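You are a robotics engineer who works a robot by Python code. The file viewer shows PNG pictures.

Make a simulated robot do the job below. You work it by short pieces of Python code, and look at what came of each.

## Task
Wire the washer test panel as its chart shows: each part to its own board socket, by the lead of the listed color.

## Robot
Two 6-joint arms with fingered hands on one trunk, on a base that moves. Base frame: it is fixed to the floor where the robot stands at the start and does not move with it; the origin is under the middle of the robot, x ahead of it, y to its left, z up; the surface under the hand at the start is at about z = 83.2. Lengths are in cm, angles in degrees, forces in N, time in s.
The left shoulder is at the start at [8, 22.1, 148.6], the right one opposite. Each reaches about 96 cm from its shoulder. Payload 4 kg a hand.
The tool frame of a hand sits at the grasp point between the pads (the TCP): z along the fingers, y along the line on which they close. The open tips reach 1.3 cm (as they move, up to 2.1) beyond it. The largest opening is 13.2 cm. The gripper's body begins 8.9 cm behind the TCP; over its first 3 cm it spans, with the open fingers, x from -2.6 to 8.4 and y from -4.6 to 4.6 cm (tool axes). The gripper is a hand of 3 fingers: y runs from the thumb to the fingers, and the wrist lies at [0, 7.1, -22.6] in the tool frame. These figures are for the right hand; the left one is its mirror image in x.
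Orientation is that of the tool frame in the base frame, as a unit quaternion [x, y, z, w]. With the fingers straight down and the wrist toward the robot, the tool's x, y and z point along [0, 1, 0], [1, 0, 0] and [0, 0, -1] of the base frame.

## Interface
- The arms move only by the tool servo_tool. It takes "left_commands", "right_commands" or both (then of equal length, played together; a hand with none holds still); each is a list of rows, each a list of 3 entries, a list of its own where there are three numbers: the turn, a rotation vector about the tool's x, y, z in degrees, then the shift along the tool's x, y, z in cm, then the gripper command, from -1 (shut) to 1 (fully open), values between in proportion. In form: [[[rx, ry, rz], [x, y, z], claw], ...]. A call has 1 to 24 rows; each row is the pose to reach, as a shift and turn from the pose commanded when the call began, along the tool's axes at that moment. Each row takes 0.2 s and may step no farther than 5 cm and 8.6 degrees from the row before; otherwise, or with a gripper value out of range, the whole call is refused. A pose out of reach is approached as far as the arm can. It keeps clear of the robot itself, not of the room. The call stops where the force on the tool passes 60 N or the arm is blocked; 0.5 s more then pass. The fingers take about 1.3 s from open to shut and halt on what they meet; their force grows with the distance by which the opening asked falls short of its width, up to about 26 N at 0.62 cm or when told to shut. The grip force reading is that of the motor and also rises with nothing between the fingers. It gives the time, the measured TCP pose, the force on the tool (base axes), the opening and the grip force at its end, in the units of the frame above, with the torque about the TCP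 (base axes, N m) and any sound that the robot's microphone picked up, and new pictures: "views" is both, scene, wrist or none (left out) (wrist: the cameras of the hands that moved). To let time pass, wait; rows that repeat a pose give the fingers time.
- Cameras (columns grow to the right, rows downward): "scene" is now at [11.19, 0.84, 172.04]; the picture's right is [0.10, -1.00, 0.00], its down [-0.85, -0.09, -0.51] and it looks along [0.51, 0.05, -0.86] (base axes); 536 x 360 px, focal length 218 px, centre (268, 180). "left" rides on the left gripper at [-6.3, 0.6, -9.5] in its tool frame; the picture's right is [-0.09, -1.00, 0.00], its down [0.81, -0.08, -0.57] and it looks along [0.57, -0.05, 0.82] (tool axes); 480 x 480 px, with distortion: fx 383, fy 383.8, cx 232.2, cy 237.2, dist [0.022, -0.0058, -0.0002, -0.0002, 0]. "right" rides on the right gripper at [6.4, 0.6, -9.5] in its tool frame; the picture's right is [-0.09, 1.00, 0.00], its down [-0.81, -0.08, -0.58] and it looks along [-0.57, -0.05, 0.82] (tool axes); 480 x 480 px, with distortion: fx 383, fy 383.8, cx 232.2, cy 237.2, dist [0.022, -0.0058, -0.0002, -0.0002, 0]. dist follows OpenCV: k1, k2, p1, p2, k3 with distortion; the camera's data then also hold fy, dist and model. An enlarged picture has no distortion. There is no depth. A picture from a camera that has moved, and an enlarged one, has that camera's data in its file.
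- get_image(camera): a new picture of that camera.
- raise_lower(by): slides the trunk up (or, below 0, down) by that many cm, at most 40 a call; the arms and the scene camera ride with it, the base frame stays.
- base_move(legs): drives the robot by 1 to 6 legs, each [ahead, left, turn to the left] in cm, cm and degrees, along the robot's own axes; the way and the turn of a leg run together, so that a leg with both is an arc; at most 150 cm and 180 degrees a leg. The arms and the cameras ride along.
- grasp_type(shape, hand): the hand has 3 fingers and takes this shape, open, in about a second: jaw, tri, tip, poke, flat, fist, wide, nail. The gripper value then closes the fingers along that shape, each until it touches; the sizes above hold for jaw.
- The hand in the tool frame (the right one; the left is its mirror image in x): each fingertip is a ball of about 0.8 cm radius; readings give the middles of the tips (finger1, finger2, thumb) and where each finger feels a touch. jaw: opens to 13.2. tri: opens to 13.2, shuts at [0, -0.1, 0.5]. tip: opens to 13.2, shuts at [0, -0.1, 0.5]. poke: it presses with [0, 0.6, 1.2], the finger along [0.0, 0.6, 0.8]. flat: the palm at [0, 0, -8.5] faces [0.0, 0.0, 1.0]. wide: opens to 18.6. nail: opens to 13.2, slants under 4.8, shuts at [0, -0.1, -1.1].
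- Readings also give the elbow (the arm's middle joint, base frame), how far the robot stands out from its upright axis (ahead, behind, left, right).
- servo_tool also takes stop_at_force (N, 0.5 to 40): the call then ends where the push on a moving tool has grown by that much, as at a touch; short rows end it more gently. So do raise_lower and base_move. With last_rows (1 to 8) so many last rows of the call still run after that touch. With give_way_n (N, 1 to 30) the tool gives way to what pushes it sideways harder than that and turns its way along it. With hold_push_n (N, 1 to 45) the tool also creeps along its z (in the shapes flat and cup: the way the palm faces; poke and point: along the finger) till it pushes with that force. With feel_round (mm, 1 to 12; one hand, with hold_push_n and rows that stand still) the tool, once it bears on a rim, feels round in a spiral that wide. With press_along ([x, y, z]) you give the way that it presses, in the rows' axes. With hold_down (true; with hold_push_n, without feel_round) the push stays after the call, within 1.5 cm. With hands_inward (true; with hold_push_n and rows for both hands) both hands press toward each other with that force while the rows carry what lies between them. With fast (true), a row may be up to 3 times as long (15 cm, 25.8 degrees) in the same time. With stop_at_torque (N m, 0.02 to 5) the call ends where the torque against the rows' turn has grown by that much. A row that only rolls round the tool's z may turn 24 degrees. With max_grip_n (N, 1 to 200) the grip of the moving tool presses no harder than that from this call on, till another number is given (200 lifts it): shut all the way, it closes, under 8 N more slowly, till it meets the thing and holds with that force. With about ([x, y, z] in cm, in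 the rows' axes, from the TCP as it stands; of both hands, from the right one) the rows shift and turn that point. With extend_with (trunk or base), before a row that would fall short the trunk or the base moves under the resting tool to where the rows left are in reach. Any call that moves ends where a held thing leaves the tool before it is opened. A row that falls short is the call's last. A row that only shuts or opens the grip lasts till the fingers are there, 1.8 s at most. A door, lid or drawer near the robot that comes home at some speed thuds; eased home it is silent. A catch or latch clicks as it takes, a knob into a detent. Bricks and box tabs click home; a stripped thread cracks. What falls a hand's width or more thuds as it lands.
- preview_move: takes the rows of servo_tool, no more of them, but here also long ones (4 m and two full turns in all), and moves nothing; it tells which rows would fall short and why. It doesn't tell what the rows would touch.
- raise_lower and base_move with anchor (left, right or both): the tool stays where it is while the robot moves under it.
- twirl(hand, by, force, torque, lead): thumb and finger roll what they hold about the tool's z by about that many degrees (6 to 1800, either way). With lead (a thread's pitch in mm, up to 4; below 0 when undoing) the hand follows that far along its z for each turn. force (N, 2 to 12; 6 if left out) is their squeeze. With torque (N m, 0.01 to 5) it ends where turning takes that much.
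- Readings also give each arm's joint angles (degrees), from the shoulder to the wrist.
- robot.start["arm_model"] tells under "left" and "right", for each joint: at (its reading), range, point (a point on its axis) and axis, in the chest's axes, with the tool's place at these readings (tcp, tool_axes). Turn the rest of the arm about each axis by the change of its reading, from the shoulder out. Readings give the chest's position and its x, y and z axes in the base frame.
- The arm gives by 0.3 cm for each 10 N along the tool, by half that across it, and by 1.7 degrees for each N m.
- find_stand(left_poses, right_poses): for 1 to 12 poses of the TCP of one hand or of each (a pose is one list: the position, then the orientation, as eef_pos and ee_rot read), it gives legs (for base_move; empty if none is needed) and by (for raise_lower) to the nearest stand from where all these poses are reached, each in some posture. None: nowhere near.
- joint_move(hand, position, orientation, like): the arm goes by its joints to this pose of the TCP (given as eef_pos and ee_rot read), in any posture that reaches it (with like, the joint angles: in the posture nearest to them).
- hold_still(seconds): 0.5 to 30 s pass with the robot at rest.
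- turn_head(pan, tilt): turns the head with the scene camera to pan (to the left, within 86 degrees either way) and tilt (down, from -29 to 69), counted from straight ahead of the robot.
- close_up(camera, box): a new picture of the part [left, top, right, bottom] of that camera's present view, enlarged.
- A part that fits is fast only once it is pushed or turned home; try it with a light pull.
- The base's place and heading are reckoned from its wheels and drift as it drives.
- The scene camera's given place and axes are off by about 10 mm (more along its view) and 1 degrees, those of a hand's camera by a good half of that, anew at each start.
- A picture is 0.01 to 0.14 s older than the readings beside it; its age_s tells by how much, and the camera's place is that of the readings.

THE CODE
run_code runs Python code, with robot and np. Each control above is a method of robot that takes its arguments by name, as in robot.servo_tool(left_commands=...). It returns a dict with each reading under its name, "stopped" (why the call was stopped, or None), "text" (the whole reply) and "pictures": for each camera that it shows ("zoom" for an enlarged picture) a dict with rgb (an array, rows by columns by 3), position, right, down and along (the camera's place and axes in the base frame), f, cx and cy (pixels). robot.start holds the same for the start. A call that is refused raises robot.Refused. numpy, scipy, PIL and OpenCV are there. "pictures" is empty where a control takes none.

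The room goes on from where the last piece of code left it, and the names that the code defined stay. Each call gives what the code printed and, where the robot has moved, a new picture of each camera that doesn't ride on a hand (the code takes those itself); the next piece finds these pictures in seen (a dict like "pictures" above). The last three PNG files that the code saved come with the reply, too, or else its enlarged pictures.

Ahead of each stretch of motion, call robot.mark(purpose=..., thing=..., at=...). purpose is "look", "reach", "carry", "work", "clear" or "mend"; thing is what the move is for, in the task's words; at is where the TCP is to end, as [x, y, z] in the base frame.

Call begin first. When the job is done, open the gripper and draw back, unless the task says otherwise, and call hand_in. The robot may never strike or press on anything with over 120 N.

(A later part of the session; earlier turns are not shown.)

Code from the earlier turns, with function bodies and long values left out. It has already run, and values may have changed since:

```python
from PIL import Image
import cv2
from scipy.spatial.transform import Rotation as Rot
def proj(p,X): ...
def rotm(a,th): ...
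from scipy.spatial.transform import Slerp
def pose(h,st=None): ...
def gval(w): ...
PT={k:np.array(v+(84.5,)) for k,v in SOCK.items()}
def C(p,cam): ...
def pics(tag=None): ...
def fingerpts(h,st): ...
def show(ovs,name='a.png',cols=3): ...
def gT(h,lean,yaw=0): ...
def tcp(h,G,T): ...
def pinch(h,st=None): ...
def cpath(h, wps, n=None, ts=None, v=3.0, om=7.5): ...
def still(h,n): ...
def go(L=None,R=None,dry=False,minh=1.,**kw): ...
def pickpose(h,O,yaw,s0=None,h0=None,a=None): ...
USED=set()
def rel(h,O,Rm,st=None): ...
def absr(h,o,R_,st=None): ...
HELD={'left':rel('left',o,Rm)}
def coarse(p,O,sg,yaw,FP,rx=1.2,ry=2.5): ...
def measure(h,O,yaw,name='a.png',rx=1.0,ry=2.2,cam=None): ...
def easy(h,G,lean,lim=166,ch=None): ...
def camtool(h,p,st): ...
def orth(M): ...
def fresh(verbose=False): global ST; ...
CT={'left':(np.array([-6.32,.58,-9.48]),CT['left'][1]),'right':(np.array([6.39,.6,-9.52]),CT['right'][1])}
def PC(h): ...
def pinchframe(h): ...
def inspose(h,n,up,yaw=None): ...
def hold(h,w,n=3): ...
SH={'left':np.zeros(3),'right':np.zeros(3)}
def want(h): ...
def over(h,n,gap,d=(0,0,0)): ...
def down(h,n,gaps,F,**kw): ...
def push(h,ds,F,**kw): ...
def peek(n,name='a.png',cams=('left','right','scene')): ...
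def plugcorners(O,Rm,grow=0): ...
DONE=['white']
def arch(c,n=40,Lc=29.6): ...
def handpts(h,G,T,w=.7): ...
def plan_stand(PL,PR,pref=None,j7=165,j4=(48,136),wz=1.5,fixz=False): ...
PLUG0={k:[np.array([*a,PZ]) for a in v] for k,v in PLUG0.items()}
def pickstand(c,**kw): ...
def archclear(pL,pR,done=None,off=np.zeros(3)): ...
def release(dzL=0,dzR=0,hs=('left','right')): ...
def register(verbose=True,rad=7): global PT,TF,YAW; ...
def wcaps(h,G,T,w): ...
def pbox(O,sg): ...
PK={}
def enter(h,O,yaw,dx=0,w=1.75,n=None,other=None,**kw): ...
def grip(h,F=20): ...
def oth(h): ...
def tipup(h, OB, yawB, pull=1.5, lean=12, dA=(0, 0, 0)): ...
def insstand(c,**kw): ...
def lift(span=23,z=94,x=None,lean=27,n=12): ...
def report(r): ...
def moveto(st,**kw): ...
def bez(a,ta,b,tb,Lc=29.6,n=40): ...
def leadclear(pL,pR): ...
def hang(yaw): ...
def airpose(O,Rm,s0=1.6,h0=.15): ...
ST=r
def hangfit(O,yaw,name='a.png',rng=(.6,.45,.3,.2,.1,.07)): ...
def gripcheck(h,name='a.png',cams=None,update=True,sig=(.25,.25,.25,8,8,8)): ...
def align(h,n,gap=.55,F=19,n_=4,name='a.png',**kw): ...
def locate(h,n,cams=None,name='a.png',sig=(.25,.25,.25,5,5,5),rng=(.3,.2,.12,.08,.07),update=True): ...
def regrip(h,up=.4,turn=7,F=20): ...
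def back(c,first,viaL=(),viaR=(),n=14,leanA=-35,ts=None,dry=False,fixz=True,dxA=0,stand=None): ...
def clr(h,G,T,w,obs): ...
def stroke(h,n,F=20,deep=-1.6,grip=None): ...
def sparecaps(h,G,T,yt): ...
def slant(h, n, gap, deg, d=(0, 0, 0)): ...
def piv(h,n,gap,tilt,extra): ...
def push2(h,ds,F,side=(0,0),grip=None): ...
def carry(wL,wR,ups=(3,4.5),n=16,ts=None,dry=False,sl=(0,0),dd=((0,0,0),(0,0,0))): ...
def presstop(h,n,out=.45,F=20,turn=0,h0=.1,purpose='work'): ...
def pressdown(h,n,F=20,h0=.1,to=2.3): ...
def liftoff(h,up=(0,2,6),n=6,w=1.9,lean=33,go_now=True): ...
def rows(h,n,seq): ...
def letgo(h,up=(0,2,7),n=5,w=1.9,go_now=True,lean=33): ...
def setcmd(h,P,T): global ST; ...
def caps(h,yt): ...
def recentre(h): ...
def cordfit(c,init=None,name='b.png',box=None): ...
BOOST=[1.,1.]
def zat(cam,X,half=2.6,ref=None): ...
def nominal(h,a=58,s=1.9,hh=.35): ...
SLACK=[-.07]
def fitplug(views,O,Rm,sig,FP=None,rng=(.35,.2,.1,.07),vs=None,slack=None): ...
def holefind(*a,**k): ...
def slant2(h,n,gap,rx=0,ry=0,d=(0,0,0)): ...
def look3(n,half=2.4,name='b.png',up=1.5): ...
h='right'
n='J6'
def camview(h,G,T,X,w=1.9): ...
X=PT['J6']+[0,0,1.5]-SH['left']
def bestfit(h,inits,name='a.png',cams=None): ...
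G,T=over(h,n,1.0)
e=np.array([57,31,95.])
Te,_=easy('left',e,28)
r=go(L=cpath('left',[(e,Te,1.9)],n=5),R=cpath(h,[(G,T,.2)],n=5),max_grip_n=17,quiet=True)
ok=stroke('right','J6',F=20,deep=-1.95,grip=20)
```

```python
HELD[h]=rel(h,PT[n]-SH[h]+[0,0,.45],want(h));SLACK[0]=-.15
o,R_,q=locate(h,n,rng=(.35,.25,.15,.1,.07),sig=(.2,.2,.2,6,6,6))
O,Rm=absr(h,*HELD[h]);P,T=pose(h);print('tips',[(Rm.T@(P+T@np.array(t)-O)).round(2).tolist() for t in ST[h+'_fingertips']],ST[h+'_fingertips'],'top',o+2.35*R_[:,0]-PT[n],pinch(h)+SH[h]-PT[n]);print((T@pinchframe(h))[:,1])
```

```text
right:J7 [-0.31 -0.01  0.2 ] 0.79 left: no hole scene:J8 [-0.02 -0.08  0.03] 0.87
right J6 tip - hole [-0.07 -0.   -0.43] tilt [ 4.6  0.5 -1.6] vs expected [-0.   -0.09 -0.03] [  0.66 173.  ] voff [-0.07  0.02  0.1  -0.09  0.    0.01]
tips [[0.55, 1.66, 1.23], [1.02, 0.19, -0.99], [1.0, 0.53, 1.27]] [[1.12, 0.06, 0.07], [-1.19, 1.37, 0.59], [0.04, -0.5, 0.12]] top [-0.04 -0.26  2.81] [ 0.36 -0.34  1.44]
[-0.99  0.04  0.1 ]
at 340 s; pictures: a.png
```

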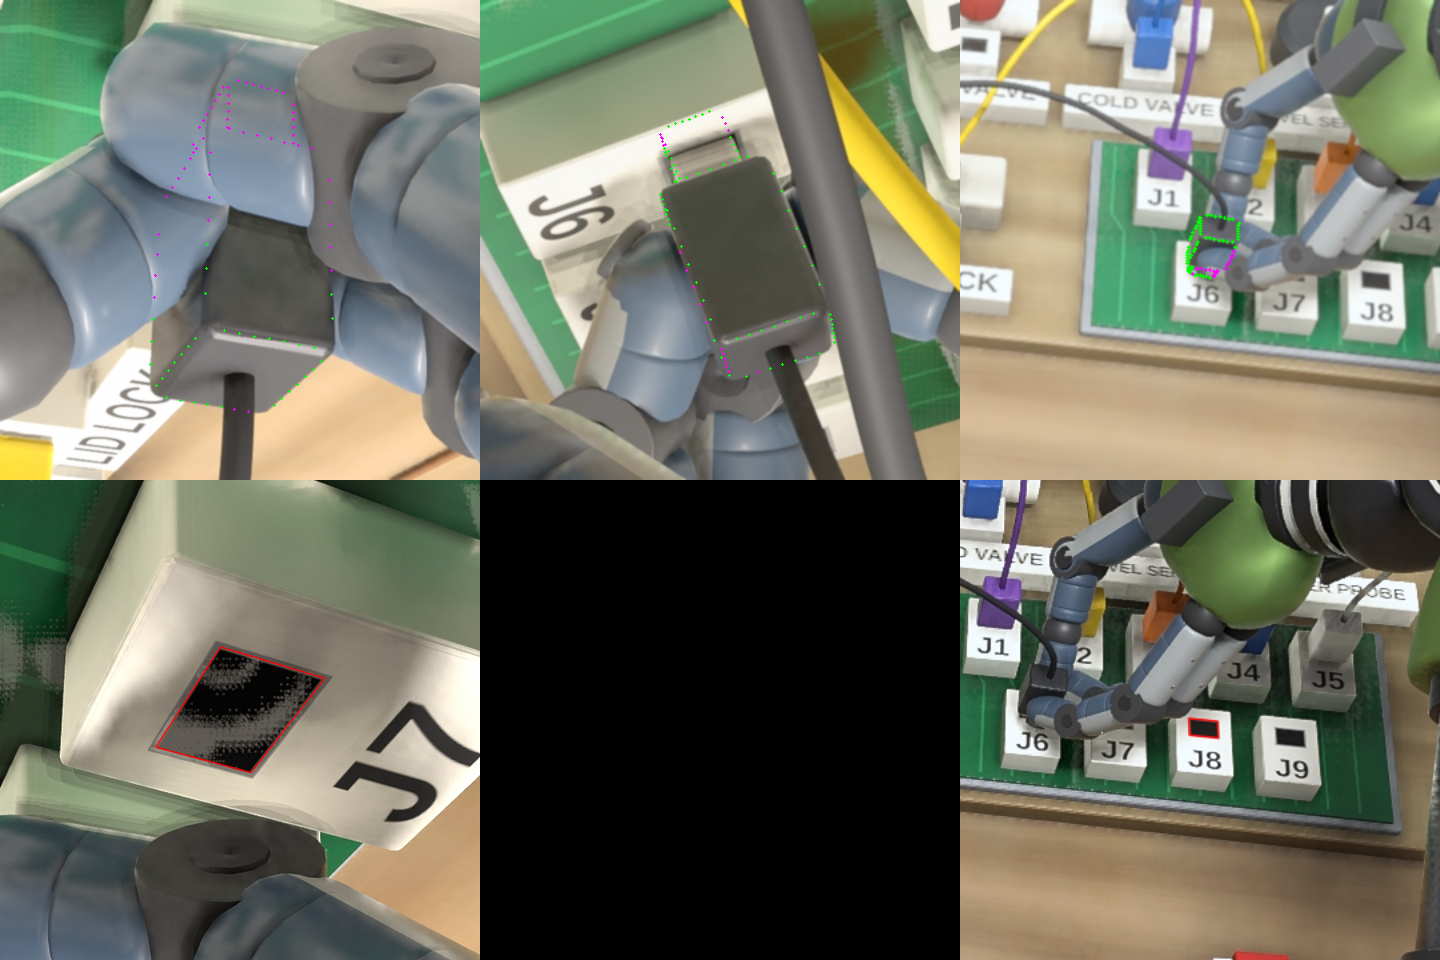

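```python
P,T=pose(h);c=np.array(ST[h+'_contact_force'])*[.03,.03,.058];g=pinch(h);B=PT[n]-SH[h]
Tn=gT('right',-31,YAW);Tm=Slerp([0,1],Rot.from_matrix([T,Tn]))(.5).as_matrix();G=B+[0.02,-.12,2.6]
robot.mark(purpose='mend',thing='black plug in J6, grip slid down',at=tcp(h,G,Tn).tolist())
p=[(P+c+[-.15,0,.15],T,gval(1.35)),(tcp(h,(g+G)/2+[-.1,0,0],Tm)+c,Tm,gval(1.4)),(tcp(h,G,Tn)+c,Tn,gval(1.4)),(tcp(h,G,Tn)+c,Tn,gval(1.0)),(tcp(h,G,Tn)+c,Tn,gval(.2))]
r=go(R=p,quiet=True,max_grip_n=20);fresh();report(r);print(pinch(h)+SH[h]-PT[n],[l for l in ST['text'].split('\n') if l.startswith('right_touch')],r['right_fingertips'])
HELD[h]=rel(h,PT[n]-SH[h]+[0,0,.47],want(h));TRUST={'left'}
o,R_,q=locate(h,n,rng=(.35,.25,.15,.1,.07),sig=(.2,.2,.2,6,6,6));TRUST=set()
O,Rm=absr(h,*HELD[h]);P,T=pose(h);print('tips',[(Rm.T@(P+T@np.array(t)-O)).round(2).tolist() for t in ST[h+'_fingertips']])
```

```text
None {'left': (2.04, 0.1, [0.9, 0.3, 0.4]), 'right': (1.08, 20.3, [-2.2, -3.9, -0.2])} []
[-0.  -0.4  2.7] ['right_touch: [[0.72, 0.6, 1.2], [-0.96, 0.91, 0.39], [-0.26, -0.36, 0.18]]'] [[1.18, 0.84, 0.33], [-1.22, 1.43, 0.43], [0.0, -0.9, 0.21]]
right:J7 [-0.26 -0.03  0.16] 0.81 left: no hole scene:J8 [-0.02 -0.07  0.02] 0.90
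right J6 tip - hole [ 0.12 -0.08 -0.42] tilt [ 4.9 -1.3  2.2] vs expected [ 0.05 -0.13  0.05] [  0.75 179.  ] voff [ 0.04  0.05  0.01 -0.01 -0.    0.  ]
tips [[1.42, 1.84, 0.07], [2.29, 0.11, -1.47], [2.23, 0.24, 1.16]]
at 342 s; pictures: scene, a.png
```

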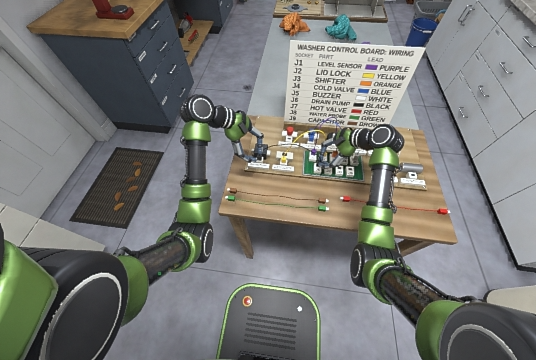

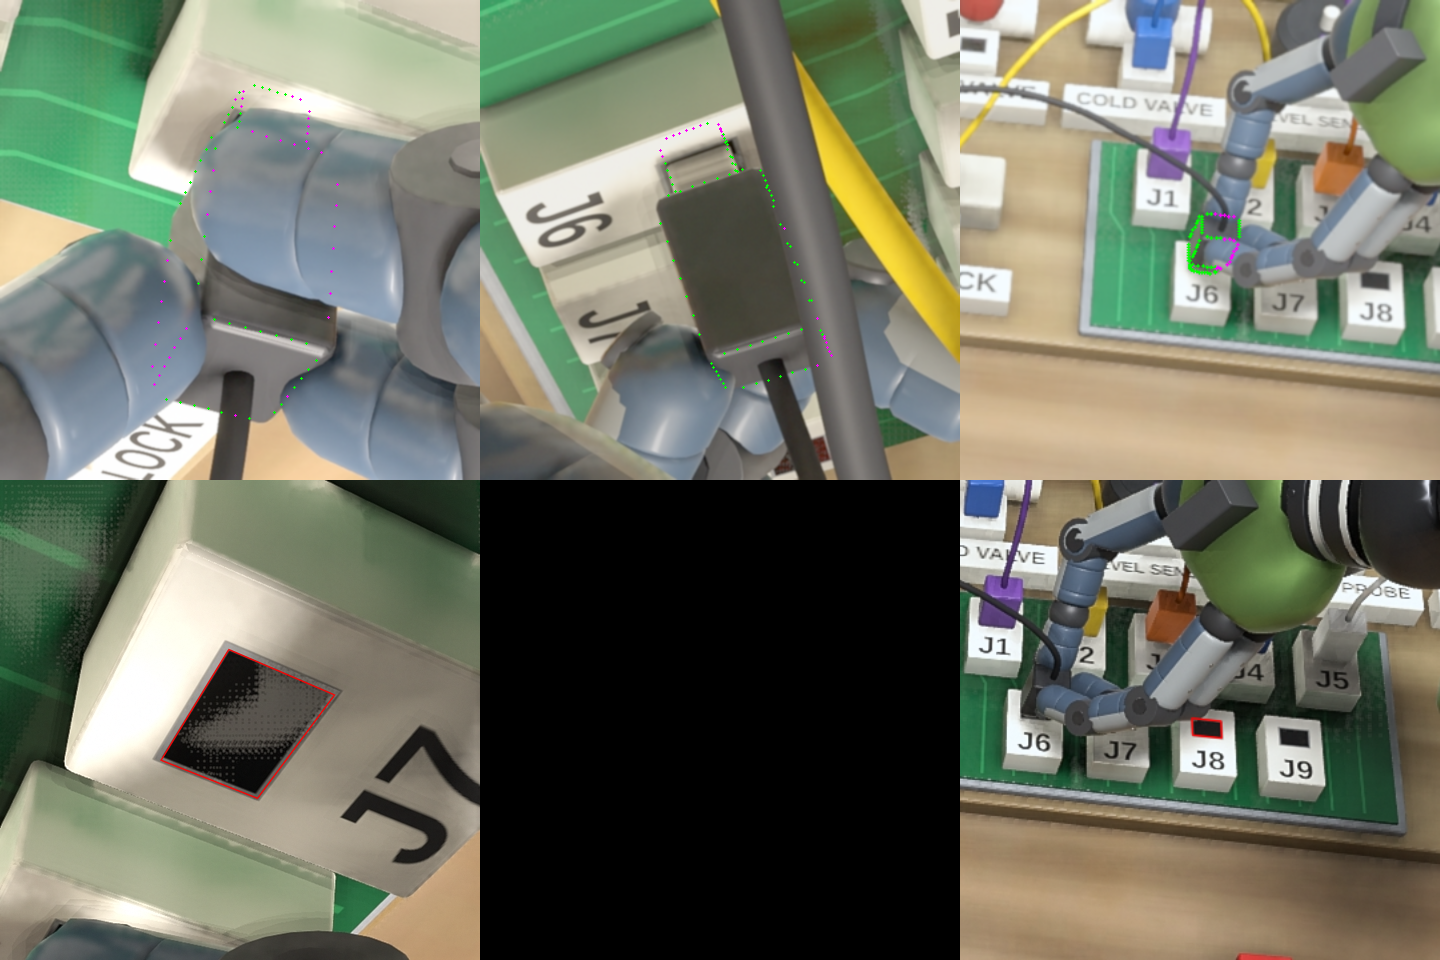

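```python
look3('J6',half=2.2,up=1.3)
ref=robot.get_image(camera='scene')['pictures']['scene'];uv=proj(C(ref,'scene'),PT[n]+[2,1,1.5]);z=C(robot.close_up(camera='scene',box=[int(uv[0]-21),int(uv[1]-14),int(uv[0]+21),int(uv[1]+14)])['pictures']['zoom'],'scene')
z=dict(z);z['position']=z['position']+SH['scene'];im=(255*(np.asarray(z['rgb'])/255.)**.6).astype('uint8');im=cv2.resize(im,None,fx=2,fy=2,interpolation=cv2.INTER_CUBIC)
for O_,R2,col in((PT[n]+[0,0,.47],want(h),(255,0,0)),(PT['J1'],want(h),(0,255,0))):
    for a_ in(-1,1):
        for b_ in(-1,1):
            for s in(0,2.35): u=proj(z,O_+R2@[s,a_*.87,b_*.66])*2+.5;cv2.circle(im,(int(u[0]),int(u[1])),3,col,-1)
Image.fromarray(im).save('c.png')
```

```text
at 342 s; pictures: b.png, c.png
```

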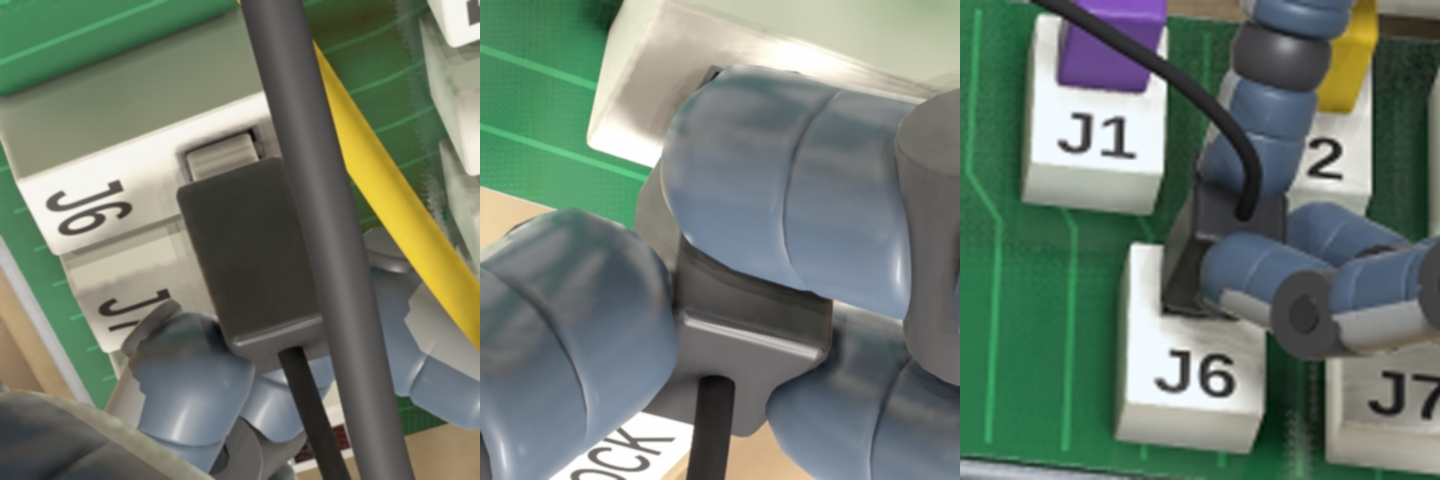

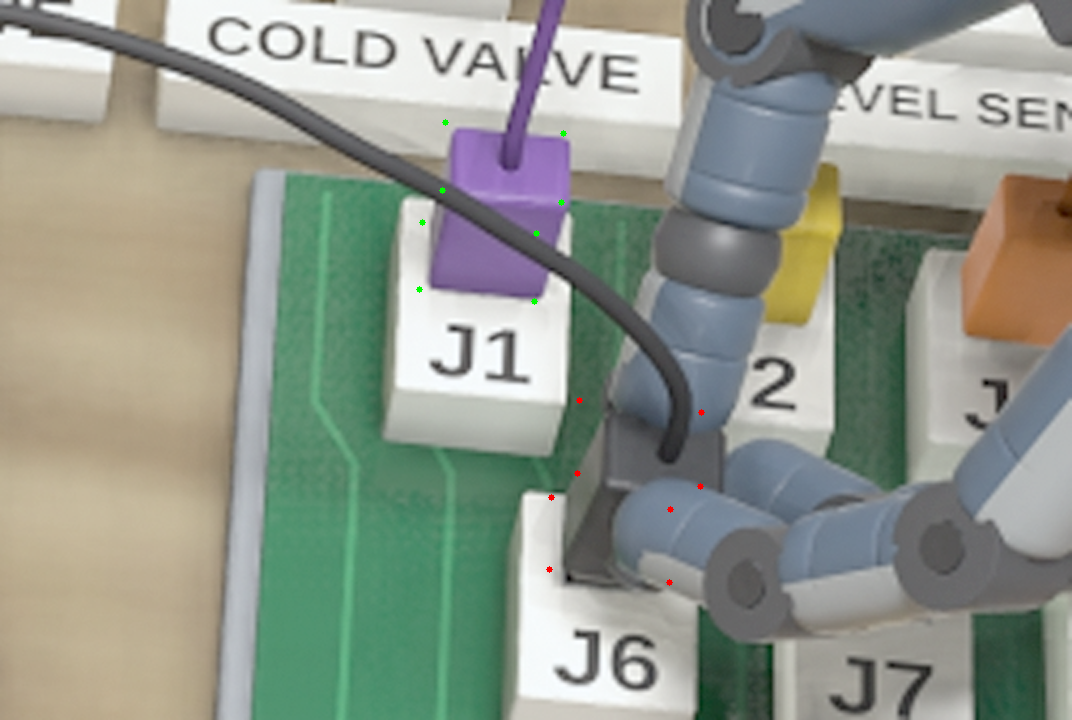

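```python
P,T=pose(h);g=pinch(h);Tn=rotm([1,0,0],np.radians(-4.5))@T
robot.mark(purpose='work',thing='black plug into J6',at=(P-[0,0,.5]).tolist())
r=go(R=[(tcp(h,g+[0,0,.15],rotm([1,0,0],np.radians(-2.5))@T),rotm([1,0,0],np.radians(-2.5))@T,gval(.2)),(tcp(h,g+[-.05,-.03,.18],Tn),Tn,gval(.2))],quiet=True);fresh();report(r)
print(pinch(h)+SH[h]-PT[n]);TRUST={'left'}
o,R_,q=locate(h,n,rng=(.25,.15,.1,.07),sig=(.15,.15,.15,5,5,5));TRUST=set()
```

```text
None {'left': (2.04, 0.0, [0.5, 0.0, -0.5]), 'right': (0.95, 20.3, [-0.5, -2.9, -2.4])} []
[ 0.06 -0.28  2.64]
right:J7 [-0.34 -0.05  0.18] 0.79 left: no hole scene:J8 [-0.01 -0.06  0.03] 0.88
right J6 tip - hole [ 0.15 -0.03 -0.41] tilt [ 3.7 -3.3  1.3] vs expected [0.06 0.11 0.04] [  0.76 169.  ] voff [-0.04  0.03 -0.   -0.    0.01 -0.  ]
at 343 s; pictures: scene, a.png
```

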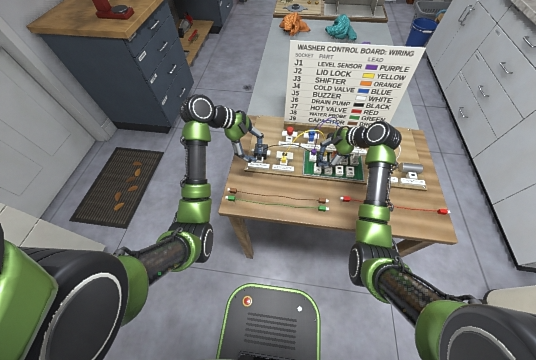

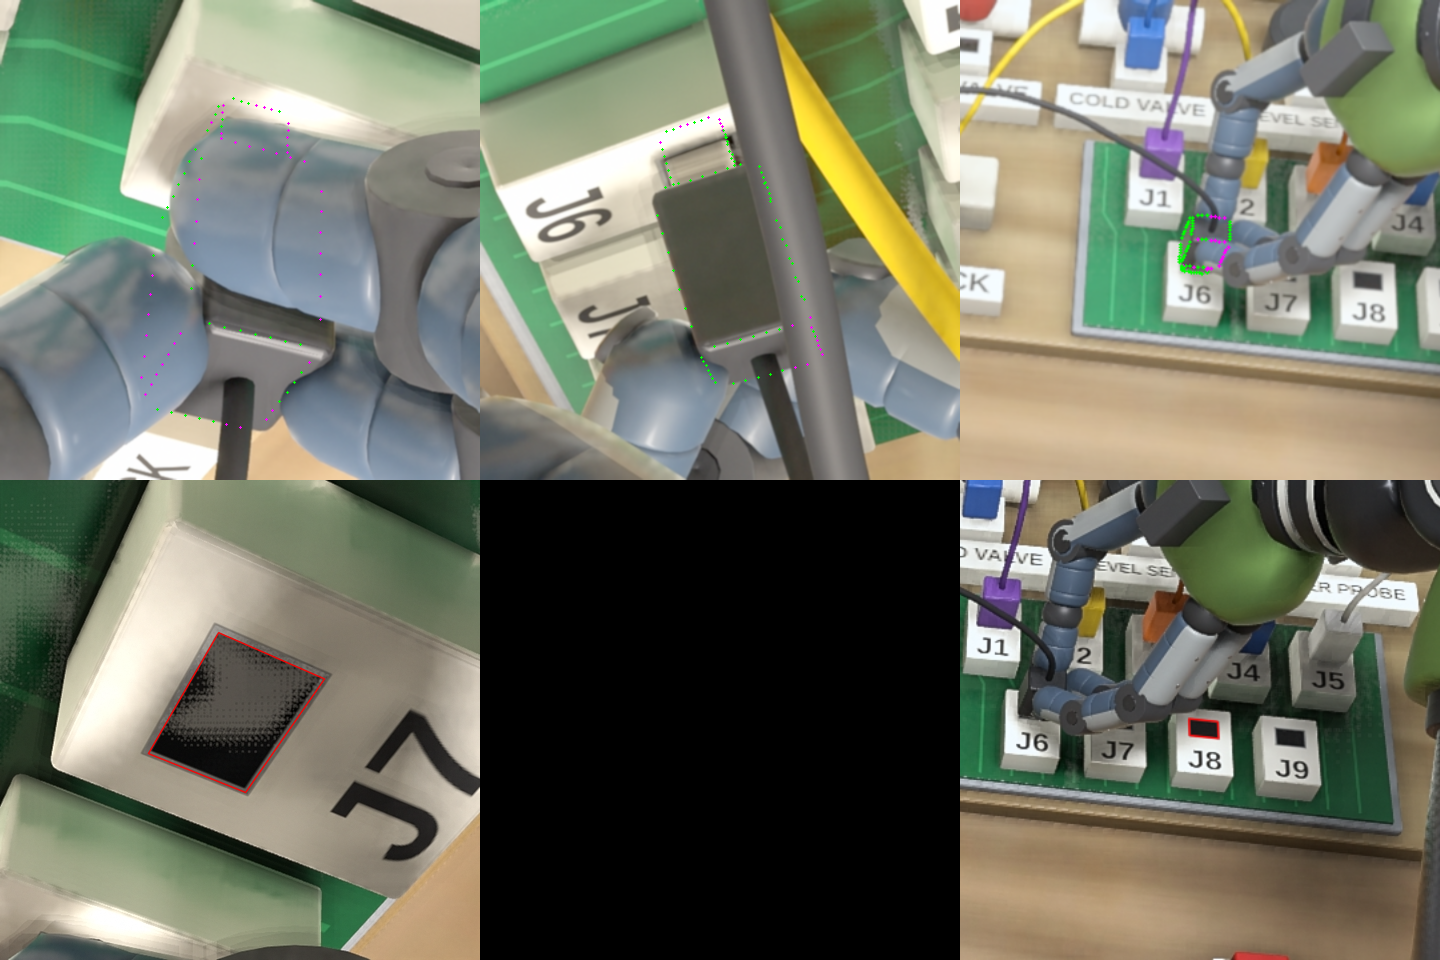

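```python
ok=push2('right',[.35,.65,.95,1.2,1.45,1.65],24,side=(0,-.1));print(ok,pinch(h)+SH[h]-PT[n],ST['right_fingertips']);look3('J6',half=2.2,up=1)
```

```text
None {'left': (2.04, 0.0, [1.3, -0.2, -0.7]), 'right': (1.08, 20.3, [-0.2, -1.2, 14.0])} ['heard: snap']
moved [ 0.08  0.07 -0.77] ['right_touch: [-, [-0.87, 1.01, 0.42], [-0.27, -0.22, 0.07]]']
True [ 0.07 -0.22  1.89] [[1.21, 0.08, 0.11], [-1.17, 1.47, 0.5], [-0.04, -0.77, 0.03]]
at 345 s; pictures: scene, b.png
```

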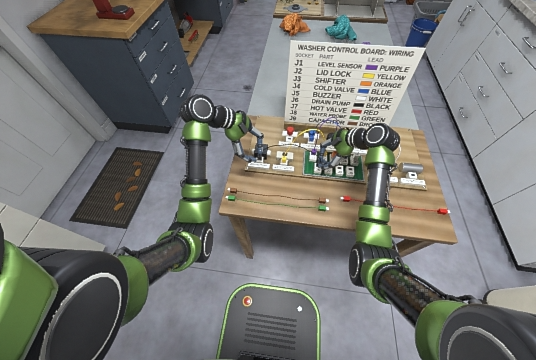

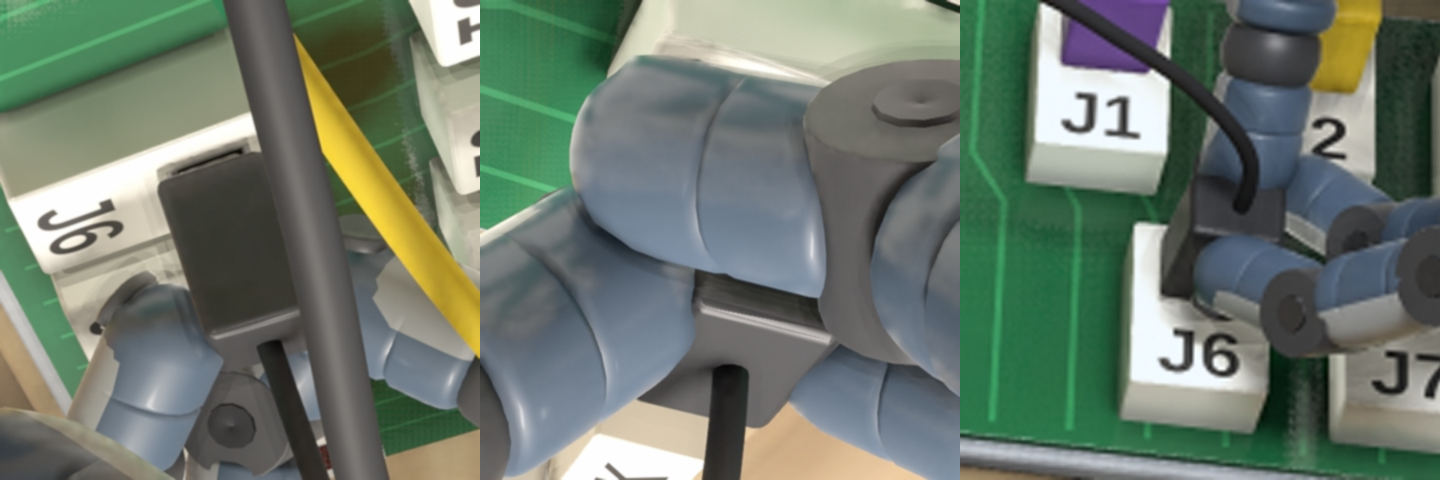

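```python
USED.add('J6');letgo('right',up=(-1.5,2,6.5),n=5,lean=28);DONE.append('black')
look3('J6',half=2.2,up=1)
def seated(n,cams=('left','right','scene'),name='a.png',h='right'):
    HELD[h]=rel(h,PT[n]-SH[h]+[0,0,.05],want(h));sl=SLACK[0];SLACK[0]=-.07
    try: o,R_,q=locate(h,n,cams=cams,rng=(.25,.15,.1,.07),sig=(.15,.15,.15,5,5,5),update=False,name=name)
    finally: HELD.pop(h);SLACK[0]=sl
    print('shoulder over socket',o-PT[n])
seated('J6',cams=('right','left','scene'))
```

```text
n=9 hands 20.8 chart 15.9 span 24.8-25.6 | right step [1.2 0.9] J4 93..100 J6>-89 J7<166 
None {'left': (2.04, 0.1, [1.2, 1.1, 0.3]), 'right': (1.92, 0.0, [-0.6, 0.5, 0.2])} []
right: no hole left:J8 [-0.1  -0.12 -0.01] 0.75 scene:J7 [ 0.01 -0.02  0.03] 0.87
right J6 tip - hole [ 0.12 -0.06 -0.81] tilt [ 0.7 -4.2 -0.5] vs expected [ 0.05 -0.07  0.04] [  0.79 195.  ] voff [-0.04  0.13 -0.01 -0.01 -0.    0.  ]
shoulder over socket [ 0.05 -0.07  0.09]
at 347 s; pictures: scene, b.png, a.png
```

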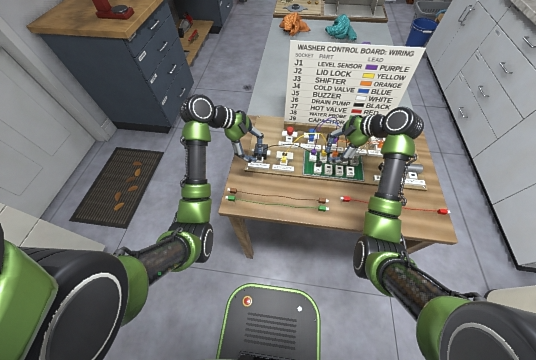

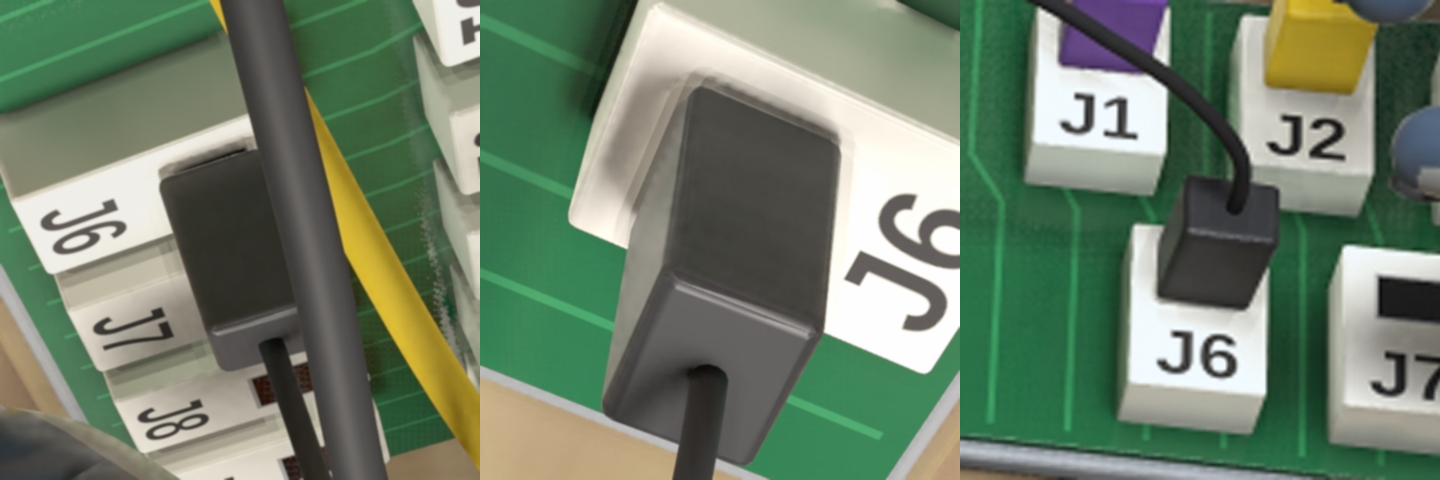

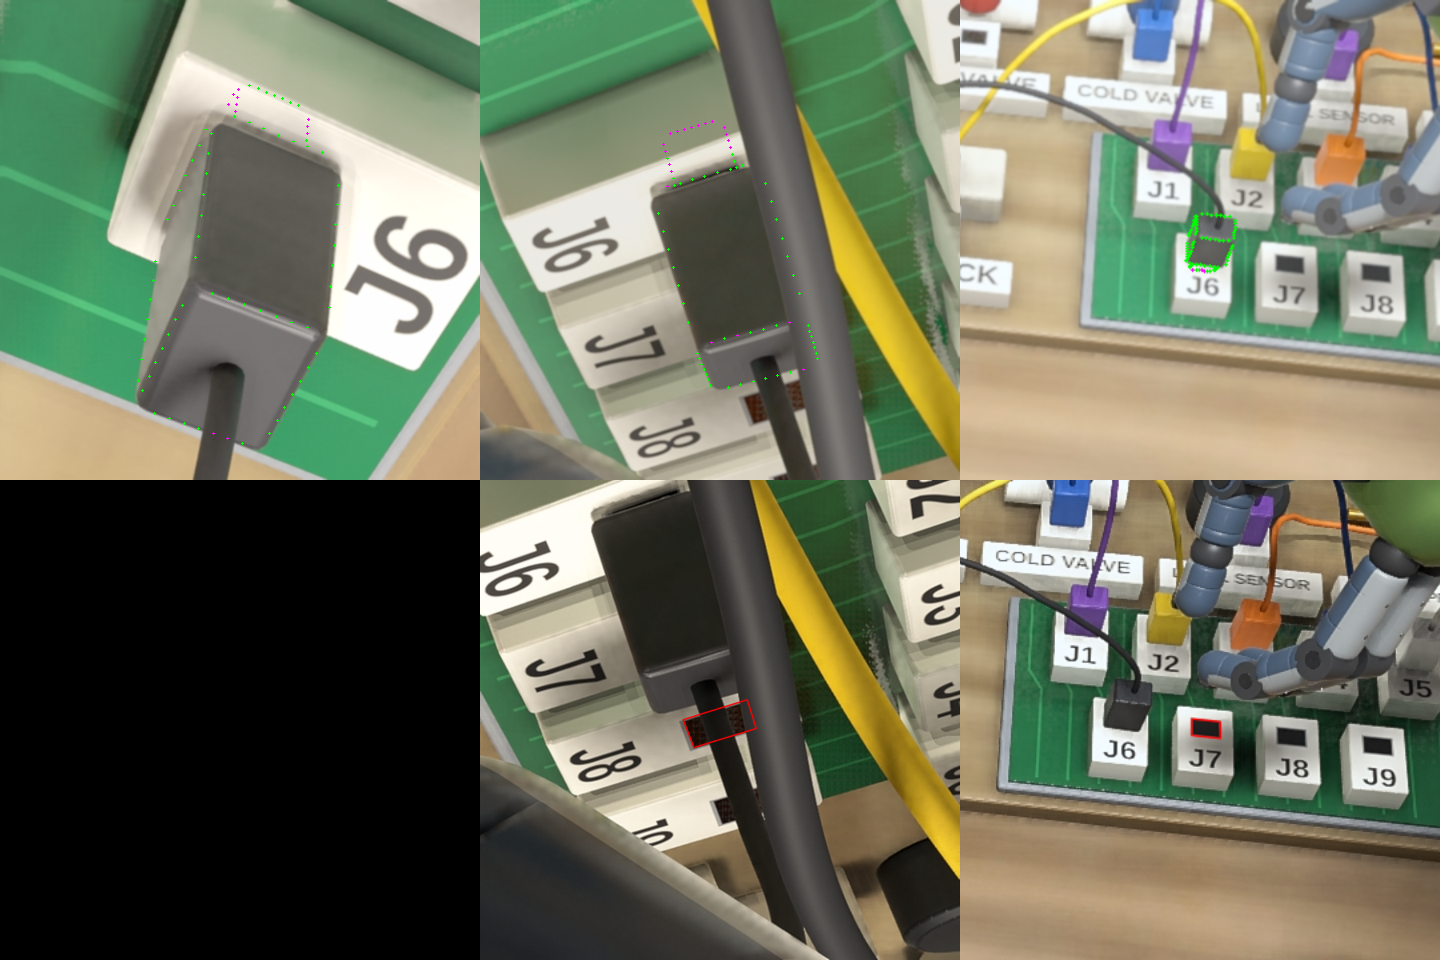

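```python
BOOST[:]=[.8,1.]
show([np.asarray(zat('left',PT[k]+[0,0,.6]-SH['left'],half=1.8)['rgb']).astype('uint8') for k in('J6','J1','J2','J3','J4','buzz')],'b.png')
```

```text
at 347 s; pictures: b.png
```

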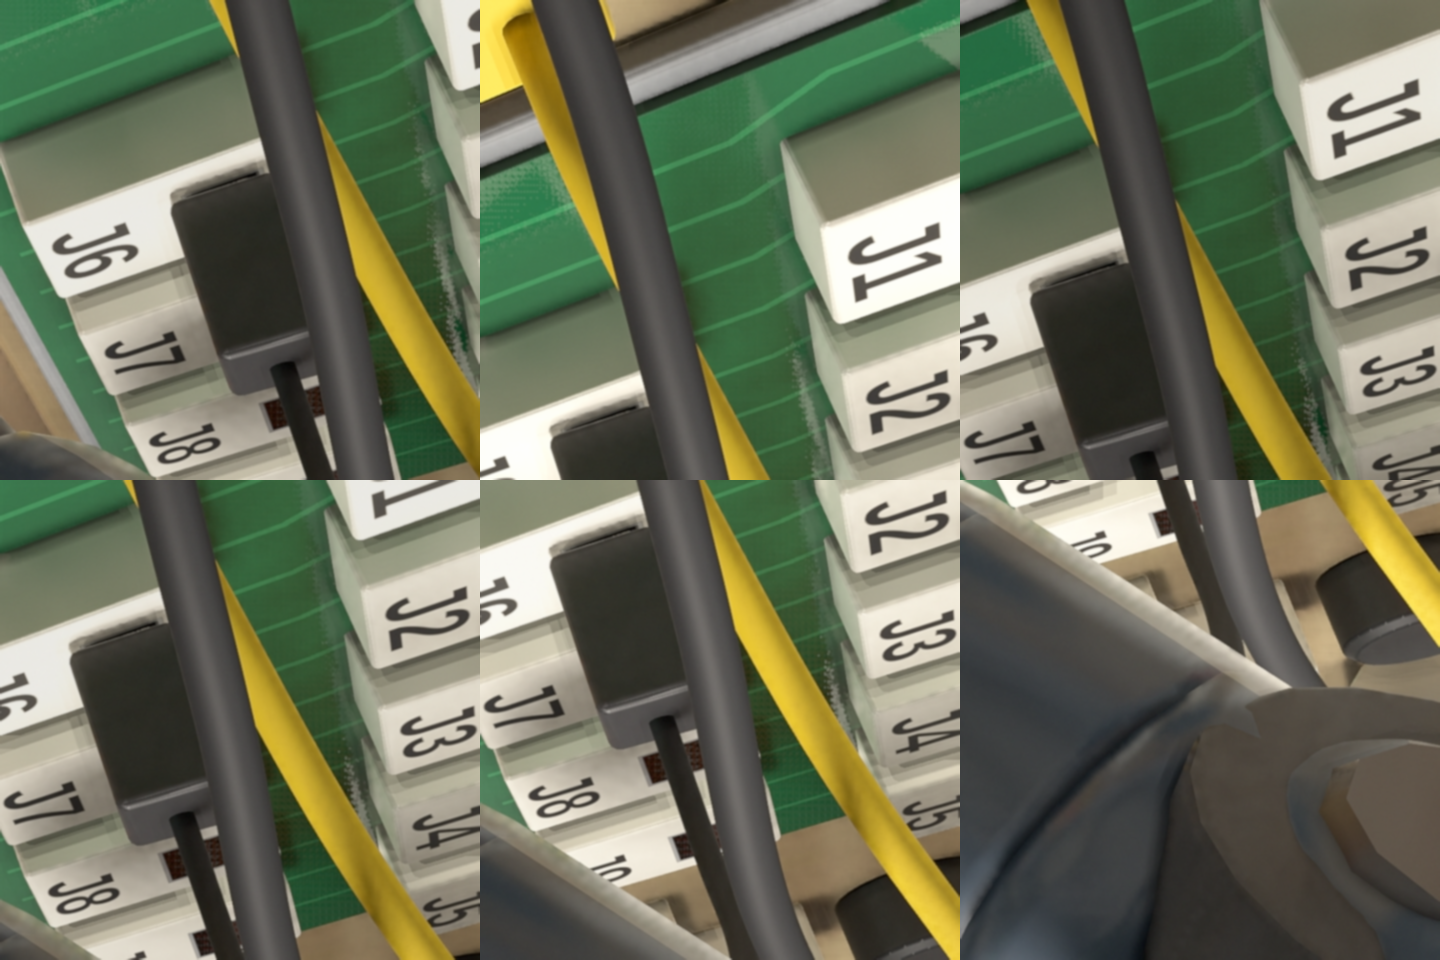

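```python
CUR='red';BOOST[:]=[1.,1.];SLACK[0]=-.07
print(PLUG0['red'],TF(PLUG0['red'][0]),TF(PLUG0['red'][1]))
PLUG0['red']=(np.array(PLUG0['red'][0])+[0,-.5,0],np.array(PLUG0['red'][1])+[.2,-.9,0])
st=pickstand(CUR,fixz=True);st[1]=-16.8;insstand(CUR,fixz=True)
kw=dict(viaL=[],viaR=[((55,5,94.5),15)],ts={'left':[1],'right':[.4,1]})
robot.mark(purpose='reach',thing='red lead, right plug',at=tcp('right',*pickpose('right',TF(PLUG0[CUR][1]),0)[:2]).tolist())
back(CUR,'right',leanA=-28,n=11,stand=st,dry=True,**kw)
back(CUR,'right',leanA=-28,n=11,stand=st,**kw)
moveto(st); register(rad=10)
a,b=pics(); show([np.asarray(a['rgb']).astype('uint8'),np.asarray(b['rgb']).astype('uint8')],'b.png')
print(pinch('left'),pinch('right'))
oA,yA,q=measure('right',TF(PLUG0[CUR][1]),0,rx=1,ry=1.2)
oB,yB,q=measure('left',TF(PLUG0[CUR][0]),0,rx=1,ry=1.2,name='c.png')
```

```text
[array([50.35,  2.2 , 82.9 ]), array([ 50.35, -32.3 ,  82.9 ])] [49.93  0.6  82.9 ] [ 49.12 -33.89  82.9 ]
stand [  1.26 -15.75 130.8 ] J7 [163. 164.] J4 [96. 93.]
stand [  0.33  15.88 130.8 ] J7 [151. 156. 161. 165.] J4 [53. 58. 89. 93.]
arches [('left', (np.float64(4.2), 'black', 0)), ('right', (np.float64(2.4), 'white', 0))]
arches [('left', (np.float64(7.7), 'black', 0)), ('right', (9, None, None))]
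arches [('left', (np.float64(7.3), 'black', 0)), ('right', (np.float64(8.9), 'white', 0))]
arches [('left', (9, None, None)), ('right', (np.float64(6.5), 'white', 0))]
arches [('left', (9, None, None)), ('right', (9, None, None))]
n=11 hands 14.1 chart 19.6 span 26.6-30.1 | left step [0.9 2.3] J4 107..127 J6>-102 J7<166 | right step [1.6 8.5] J4 103..121 J6>-103 J7<166 
arches [('left', (np.float64(4.2), 'black', 0)), ('right', (np.float64(2.4), 'white', 0))]
arches [('left', (np.float64(7.7), 'black', 0)), ('right', (9, None, None))]
arches [('left', (np.float64(7.3), 'black', 0)), ('right', (np.float64(8.9), 'white', 0))]
arches [('left', (9, None, None)), ('right', (np.float64(6.5), 'white', 0))]
arches [('left', (9, None, None)), ('right', (9, None, None))]
n=11 hands 14.1 chart 19.6 span 26.6-30.1 | left step [0.9 2.3] J4 107..127 J6>-102 J7<166 | right step [1.6 8.5] J4 103..121 J6>-103 J7<166 
None {'left': (2.04, 0.1, [0.3, 0.7, -0.7]), 'right': (1.92, 0.1, [-0.3, -0.3, 0.1])} []
base [1.09, -16.07, -0.3] None
register [-0.43 -2.04 -1.69] ['J9', 'water'] res 0.019 0.03
[49.07  0.31 93.09] [ 49.12 -28.44  91.34]
right plug [ 48.46 -34.73  82.9 ] yaw -2.3 [ 0.92 91.  ]
left plug [50.03 -0.18 82.9 ] yaw 0.1 [  0.82 101.  ]
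at 352 s; pictures: scene, b.png, a.png, c.png
```

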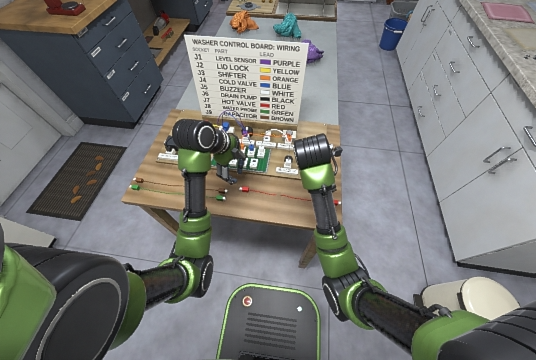

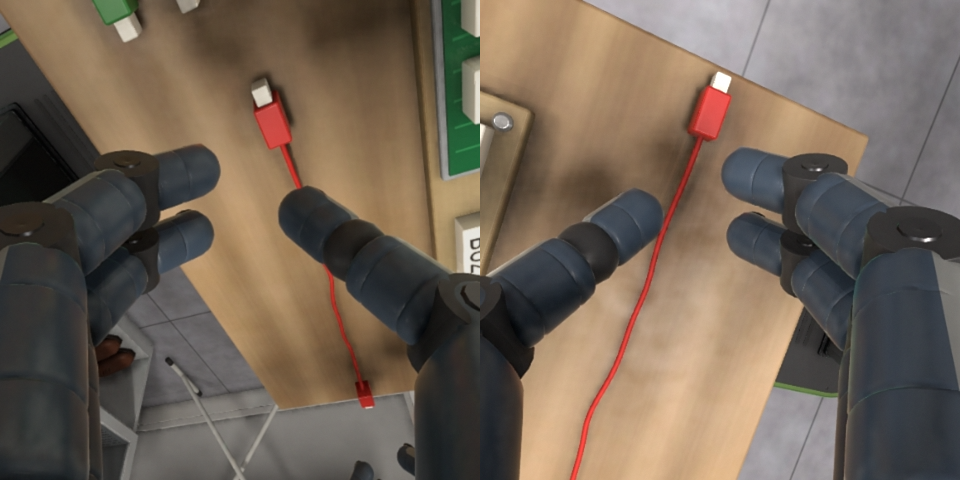

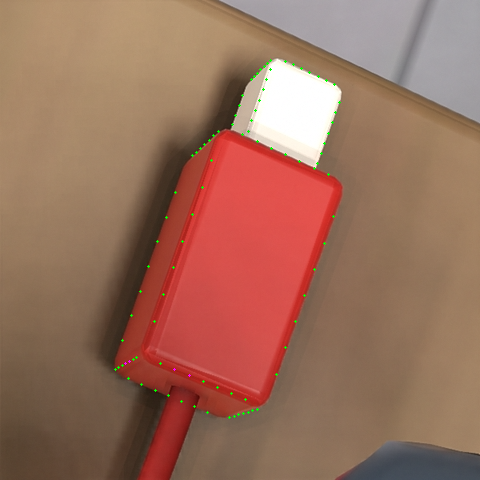

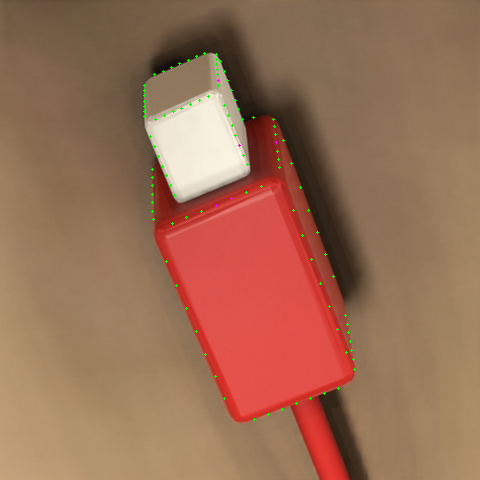

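```python
enter('right',oA,yA,dx=.08,w=1.8,n=10)
```

```text
n=10 hands 6.5 chart 27.0 span 29.9-35.0 | right step [1.4 6.3] J4 98..114 J6>-101 J7<165 
entered right None F [0.4, 0.0, 0.9] ['right_touch: [-, -, [-0.5, -2.04, 1.5]]']
right plug [ 48.58 -34.69  82.9 ] yaw -3.1 [ 0.77 81.  ]
pinch - wanted [ 0.03 -0.24 -0.03]
at 355 s; pictures: scene, a.png
```

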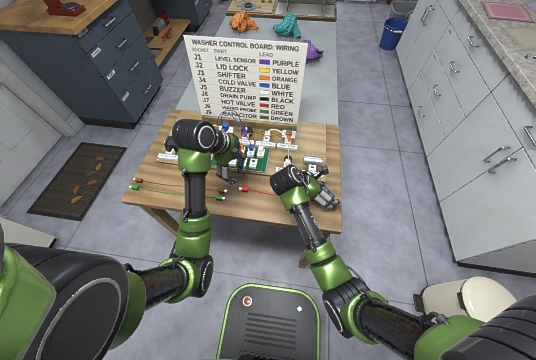

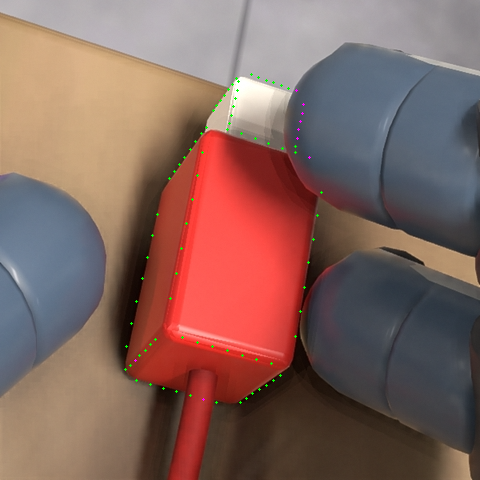

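```python
o,yw,q,_=PK['right'];PK['right']=(o,yw,q,dict(s0=1.8,h0=.4))
grip('right',11)
oB,yB,qB=tipup('right',oB,yB,pull=1.5,dA=(0,0,.3))
SLACK[0]=-.2;bestfit('right',[(57,1.85,.35),(60,2.0,.45)],name='b.png');SLACK[0]=-.07
```

```text
grip right w 1.08 gf 11.1 [[1.15, 0.7, 0.25], [-1.1, 1.41, 0.48], [-0.05, -1.07, 0.23]] ['right_touch: [-, [-0.9, 0.86, 0.41], [-0.27, -0.41, 0.34]]']
n=11 hands 8.7 chart 27.2 span 28.2-34.3 | left step [1.  6.9] J4 107..126 J6>-101 J7<165 | right step [0.9 7.8] J4 101..122 J6>-95 J7<164 
tipup None w 1.05 gf 11.2 ['right_touch: [-, [-0.82, 0.77, 0.4], [-0.35, -0.54, 0.3]]']
left plug [50.07 -1.3  82.9 ] yaw -2.7 [ 0.95 94.  ]
right [47, 46] (0.7966101694915254, 59) tips [[0.9, 2.13, 0.45], [1.91, 0.75, -1.26], [1.83, 0.52, 1.38]] a 53.0 tilt [-23.9  -4.9  -1. ]
at 360 s; pictures: scene, a.png, b.png
```

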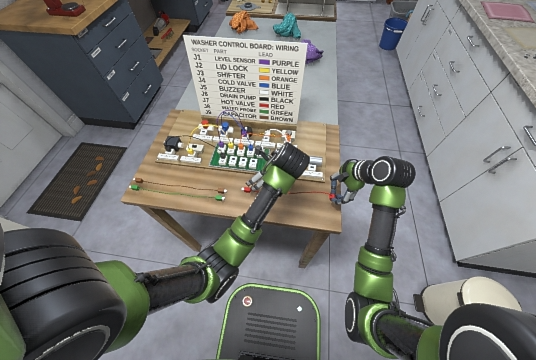

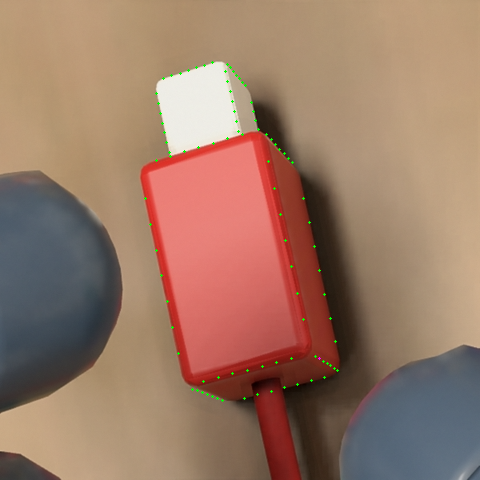

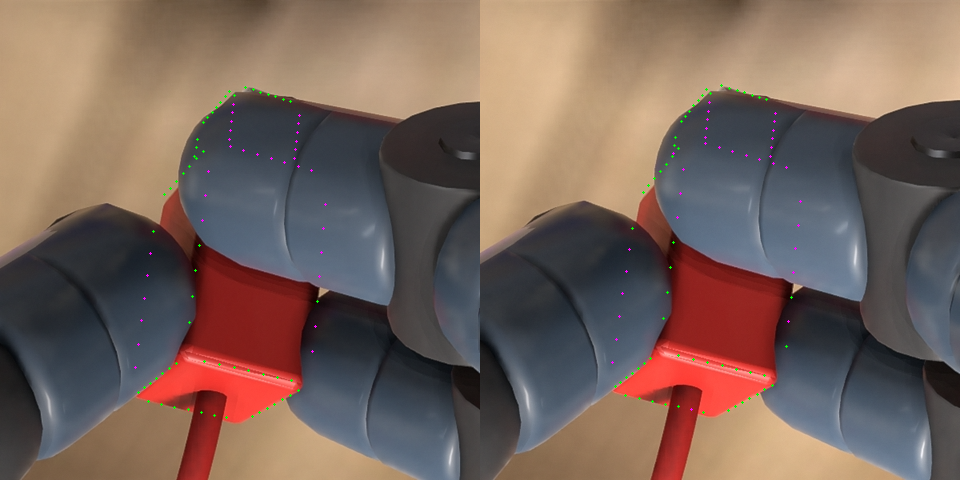

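```python
enter('left',oB,yB,w=1.75,s0=1.95,h0=.42)
```

```text
entered left None F [-0.5, -1.6, 2.0] ['left_touch: [-, -, [0.5, -1.8, 1.41]]']
left plug [50.03 -1.21 82.9 ] yaw -2.2 [ 0.91 78.  ]
pinch - wanted [-0.04  0.02 -0.08]
at 361 s; pictures: scene, a.png
```

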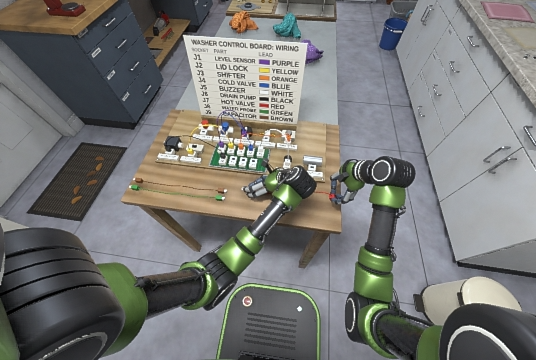

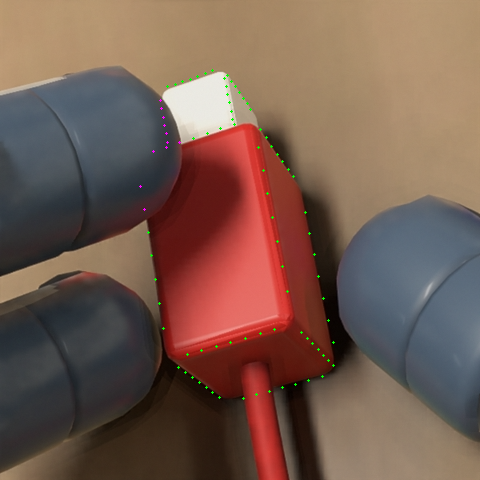

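```python
grip('left',11)
robot.mark(purpose='carry',thing='red lead to HOT VALVE and J7',at=tcp('left',*inspose('left','hot',0)).tolist())
lift(span=22,z=94,x=49,n=14)
SLACK[0]=-.2;bestfit('left',[(57,1.9,.35),(61,2.0,.45)],name='a.png');bestfit('right',[(55,1.85,.45),(59,2.0,.55)],name='b.png')
print([l for l in ST['text'].split('\n') if '_touch' in l],pinch('left'),pinch('right'));st=insstand(CUR,fixz=True)
```

```text
grip left w 1.13 gf 11.1 [[-1.26, 0.63, 0.2], [1.25, 1.39, 0.49], [0.05, -1.0, 0.15]] ['left_touch: [-, [0.89, 0.86, 0.43], [0.29, -0.54, 0.23]]']
n=14 hands 7.2 chart 26.4 span 23.0-29.8 | left step [1.  7.8] J4 99..121 J6>-102 J7<165 | right step [1.  1.7] J4 119..123 J6>-98 J7<166 
None {'left': (0.92, 11.2, [0.5, 0.7, 0.3]), 'right': (0.66, 10.5, [0.7, -0.1, 0.1])} []
left [40, 36] (0.9523809523809523, 42) tips [[1.19, 1.97, -0.6], [2.05, 0.46, 1.44], [2.05, 0.54, -1.4]] a 56.3 tilt [  6.6  -1.4 -12.2]
right [40, 39] (0.851063829787234, 47) tips [[1.01, 2.06, 0.56], [1.94, 0.74, -1.31], [1.72, 0.57, 1.3]] a 54.2 tilt [-7.7 -3.2  9. ]
['left_touch: [-, [0.94, 0.73, 0.4], [0.3, -0.52, 0.27]]', 'right_touch: [-, [-0.91, 0.71, 0.51], [-0.26, -0.67, 0.41]]'] [49.14 -6.89 94.26] [ 48.78 -28.75  94.05]
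stand [  0.2   15.83 130.77] J7 [152. 156. 161. 165.] J4 [53. 58. 91. 94.]
at 366 s; pictures: scene, a.png, b.png
```

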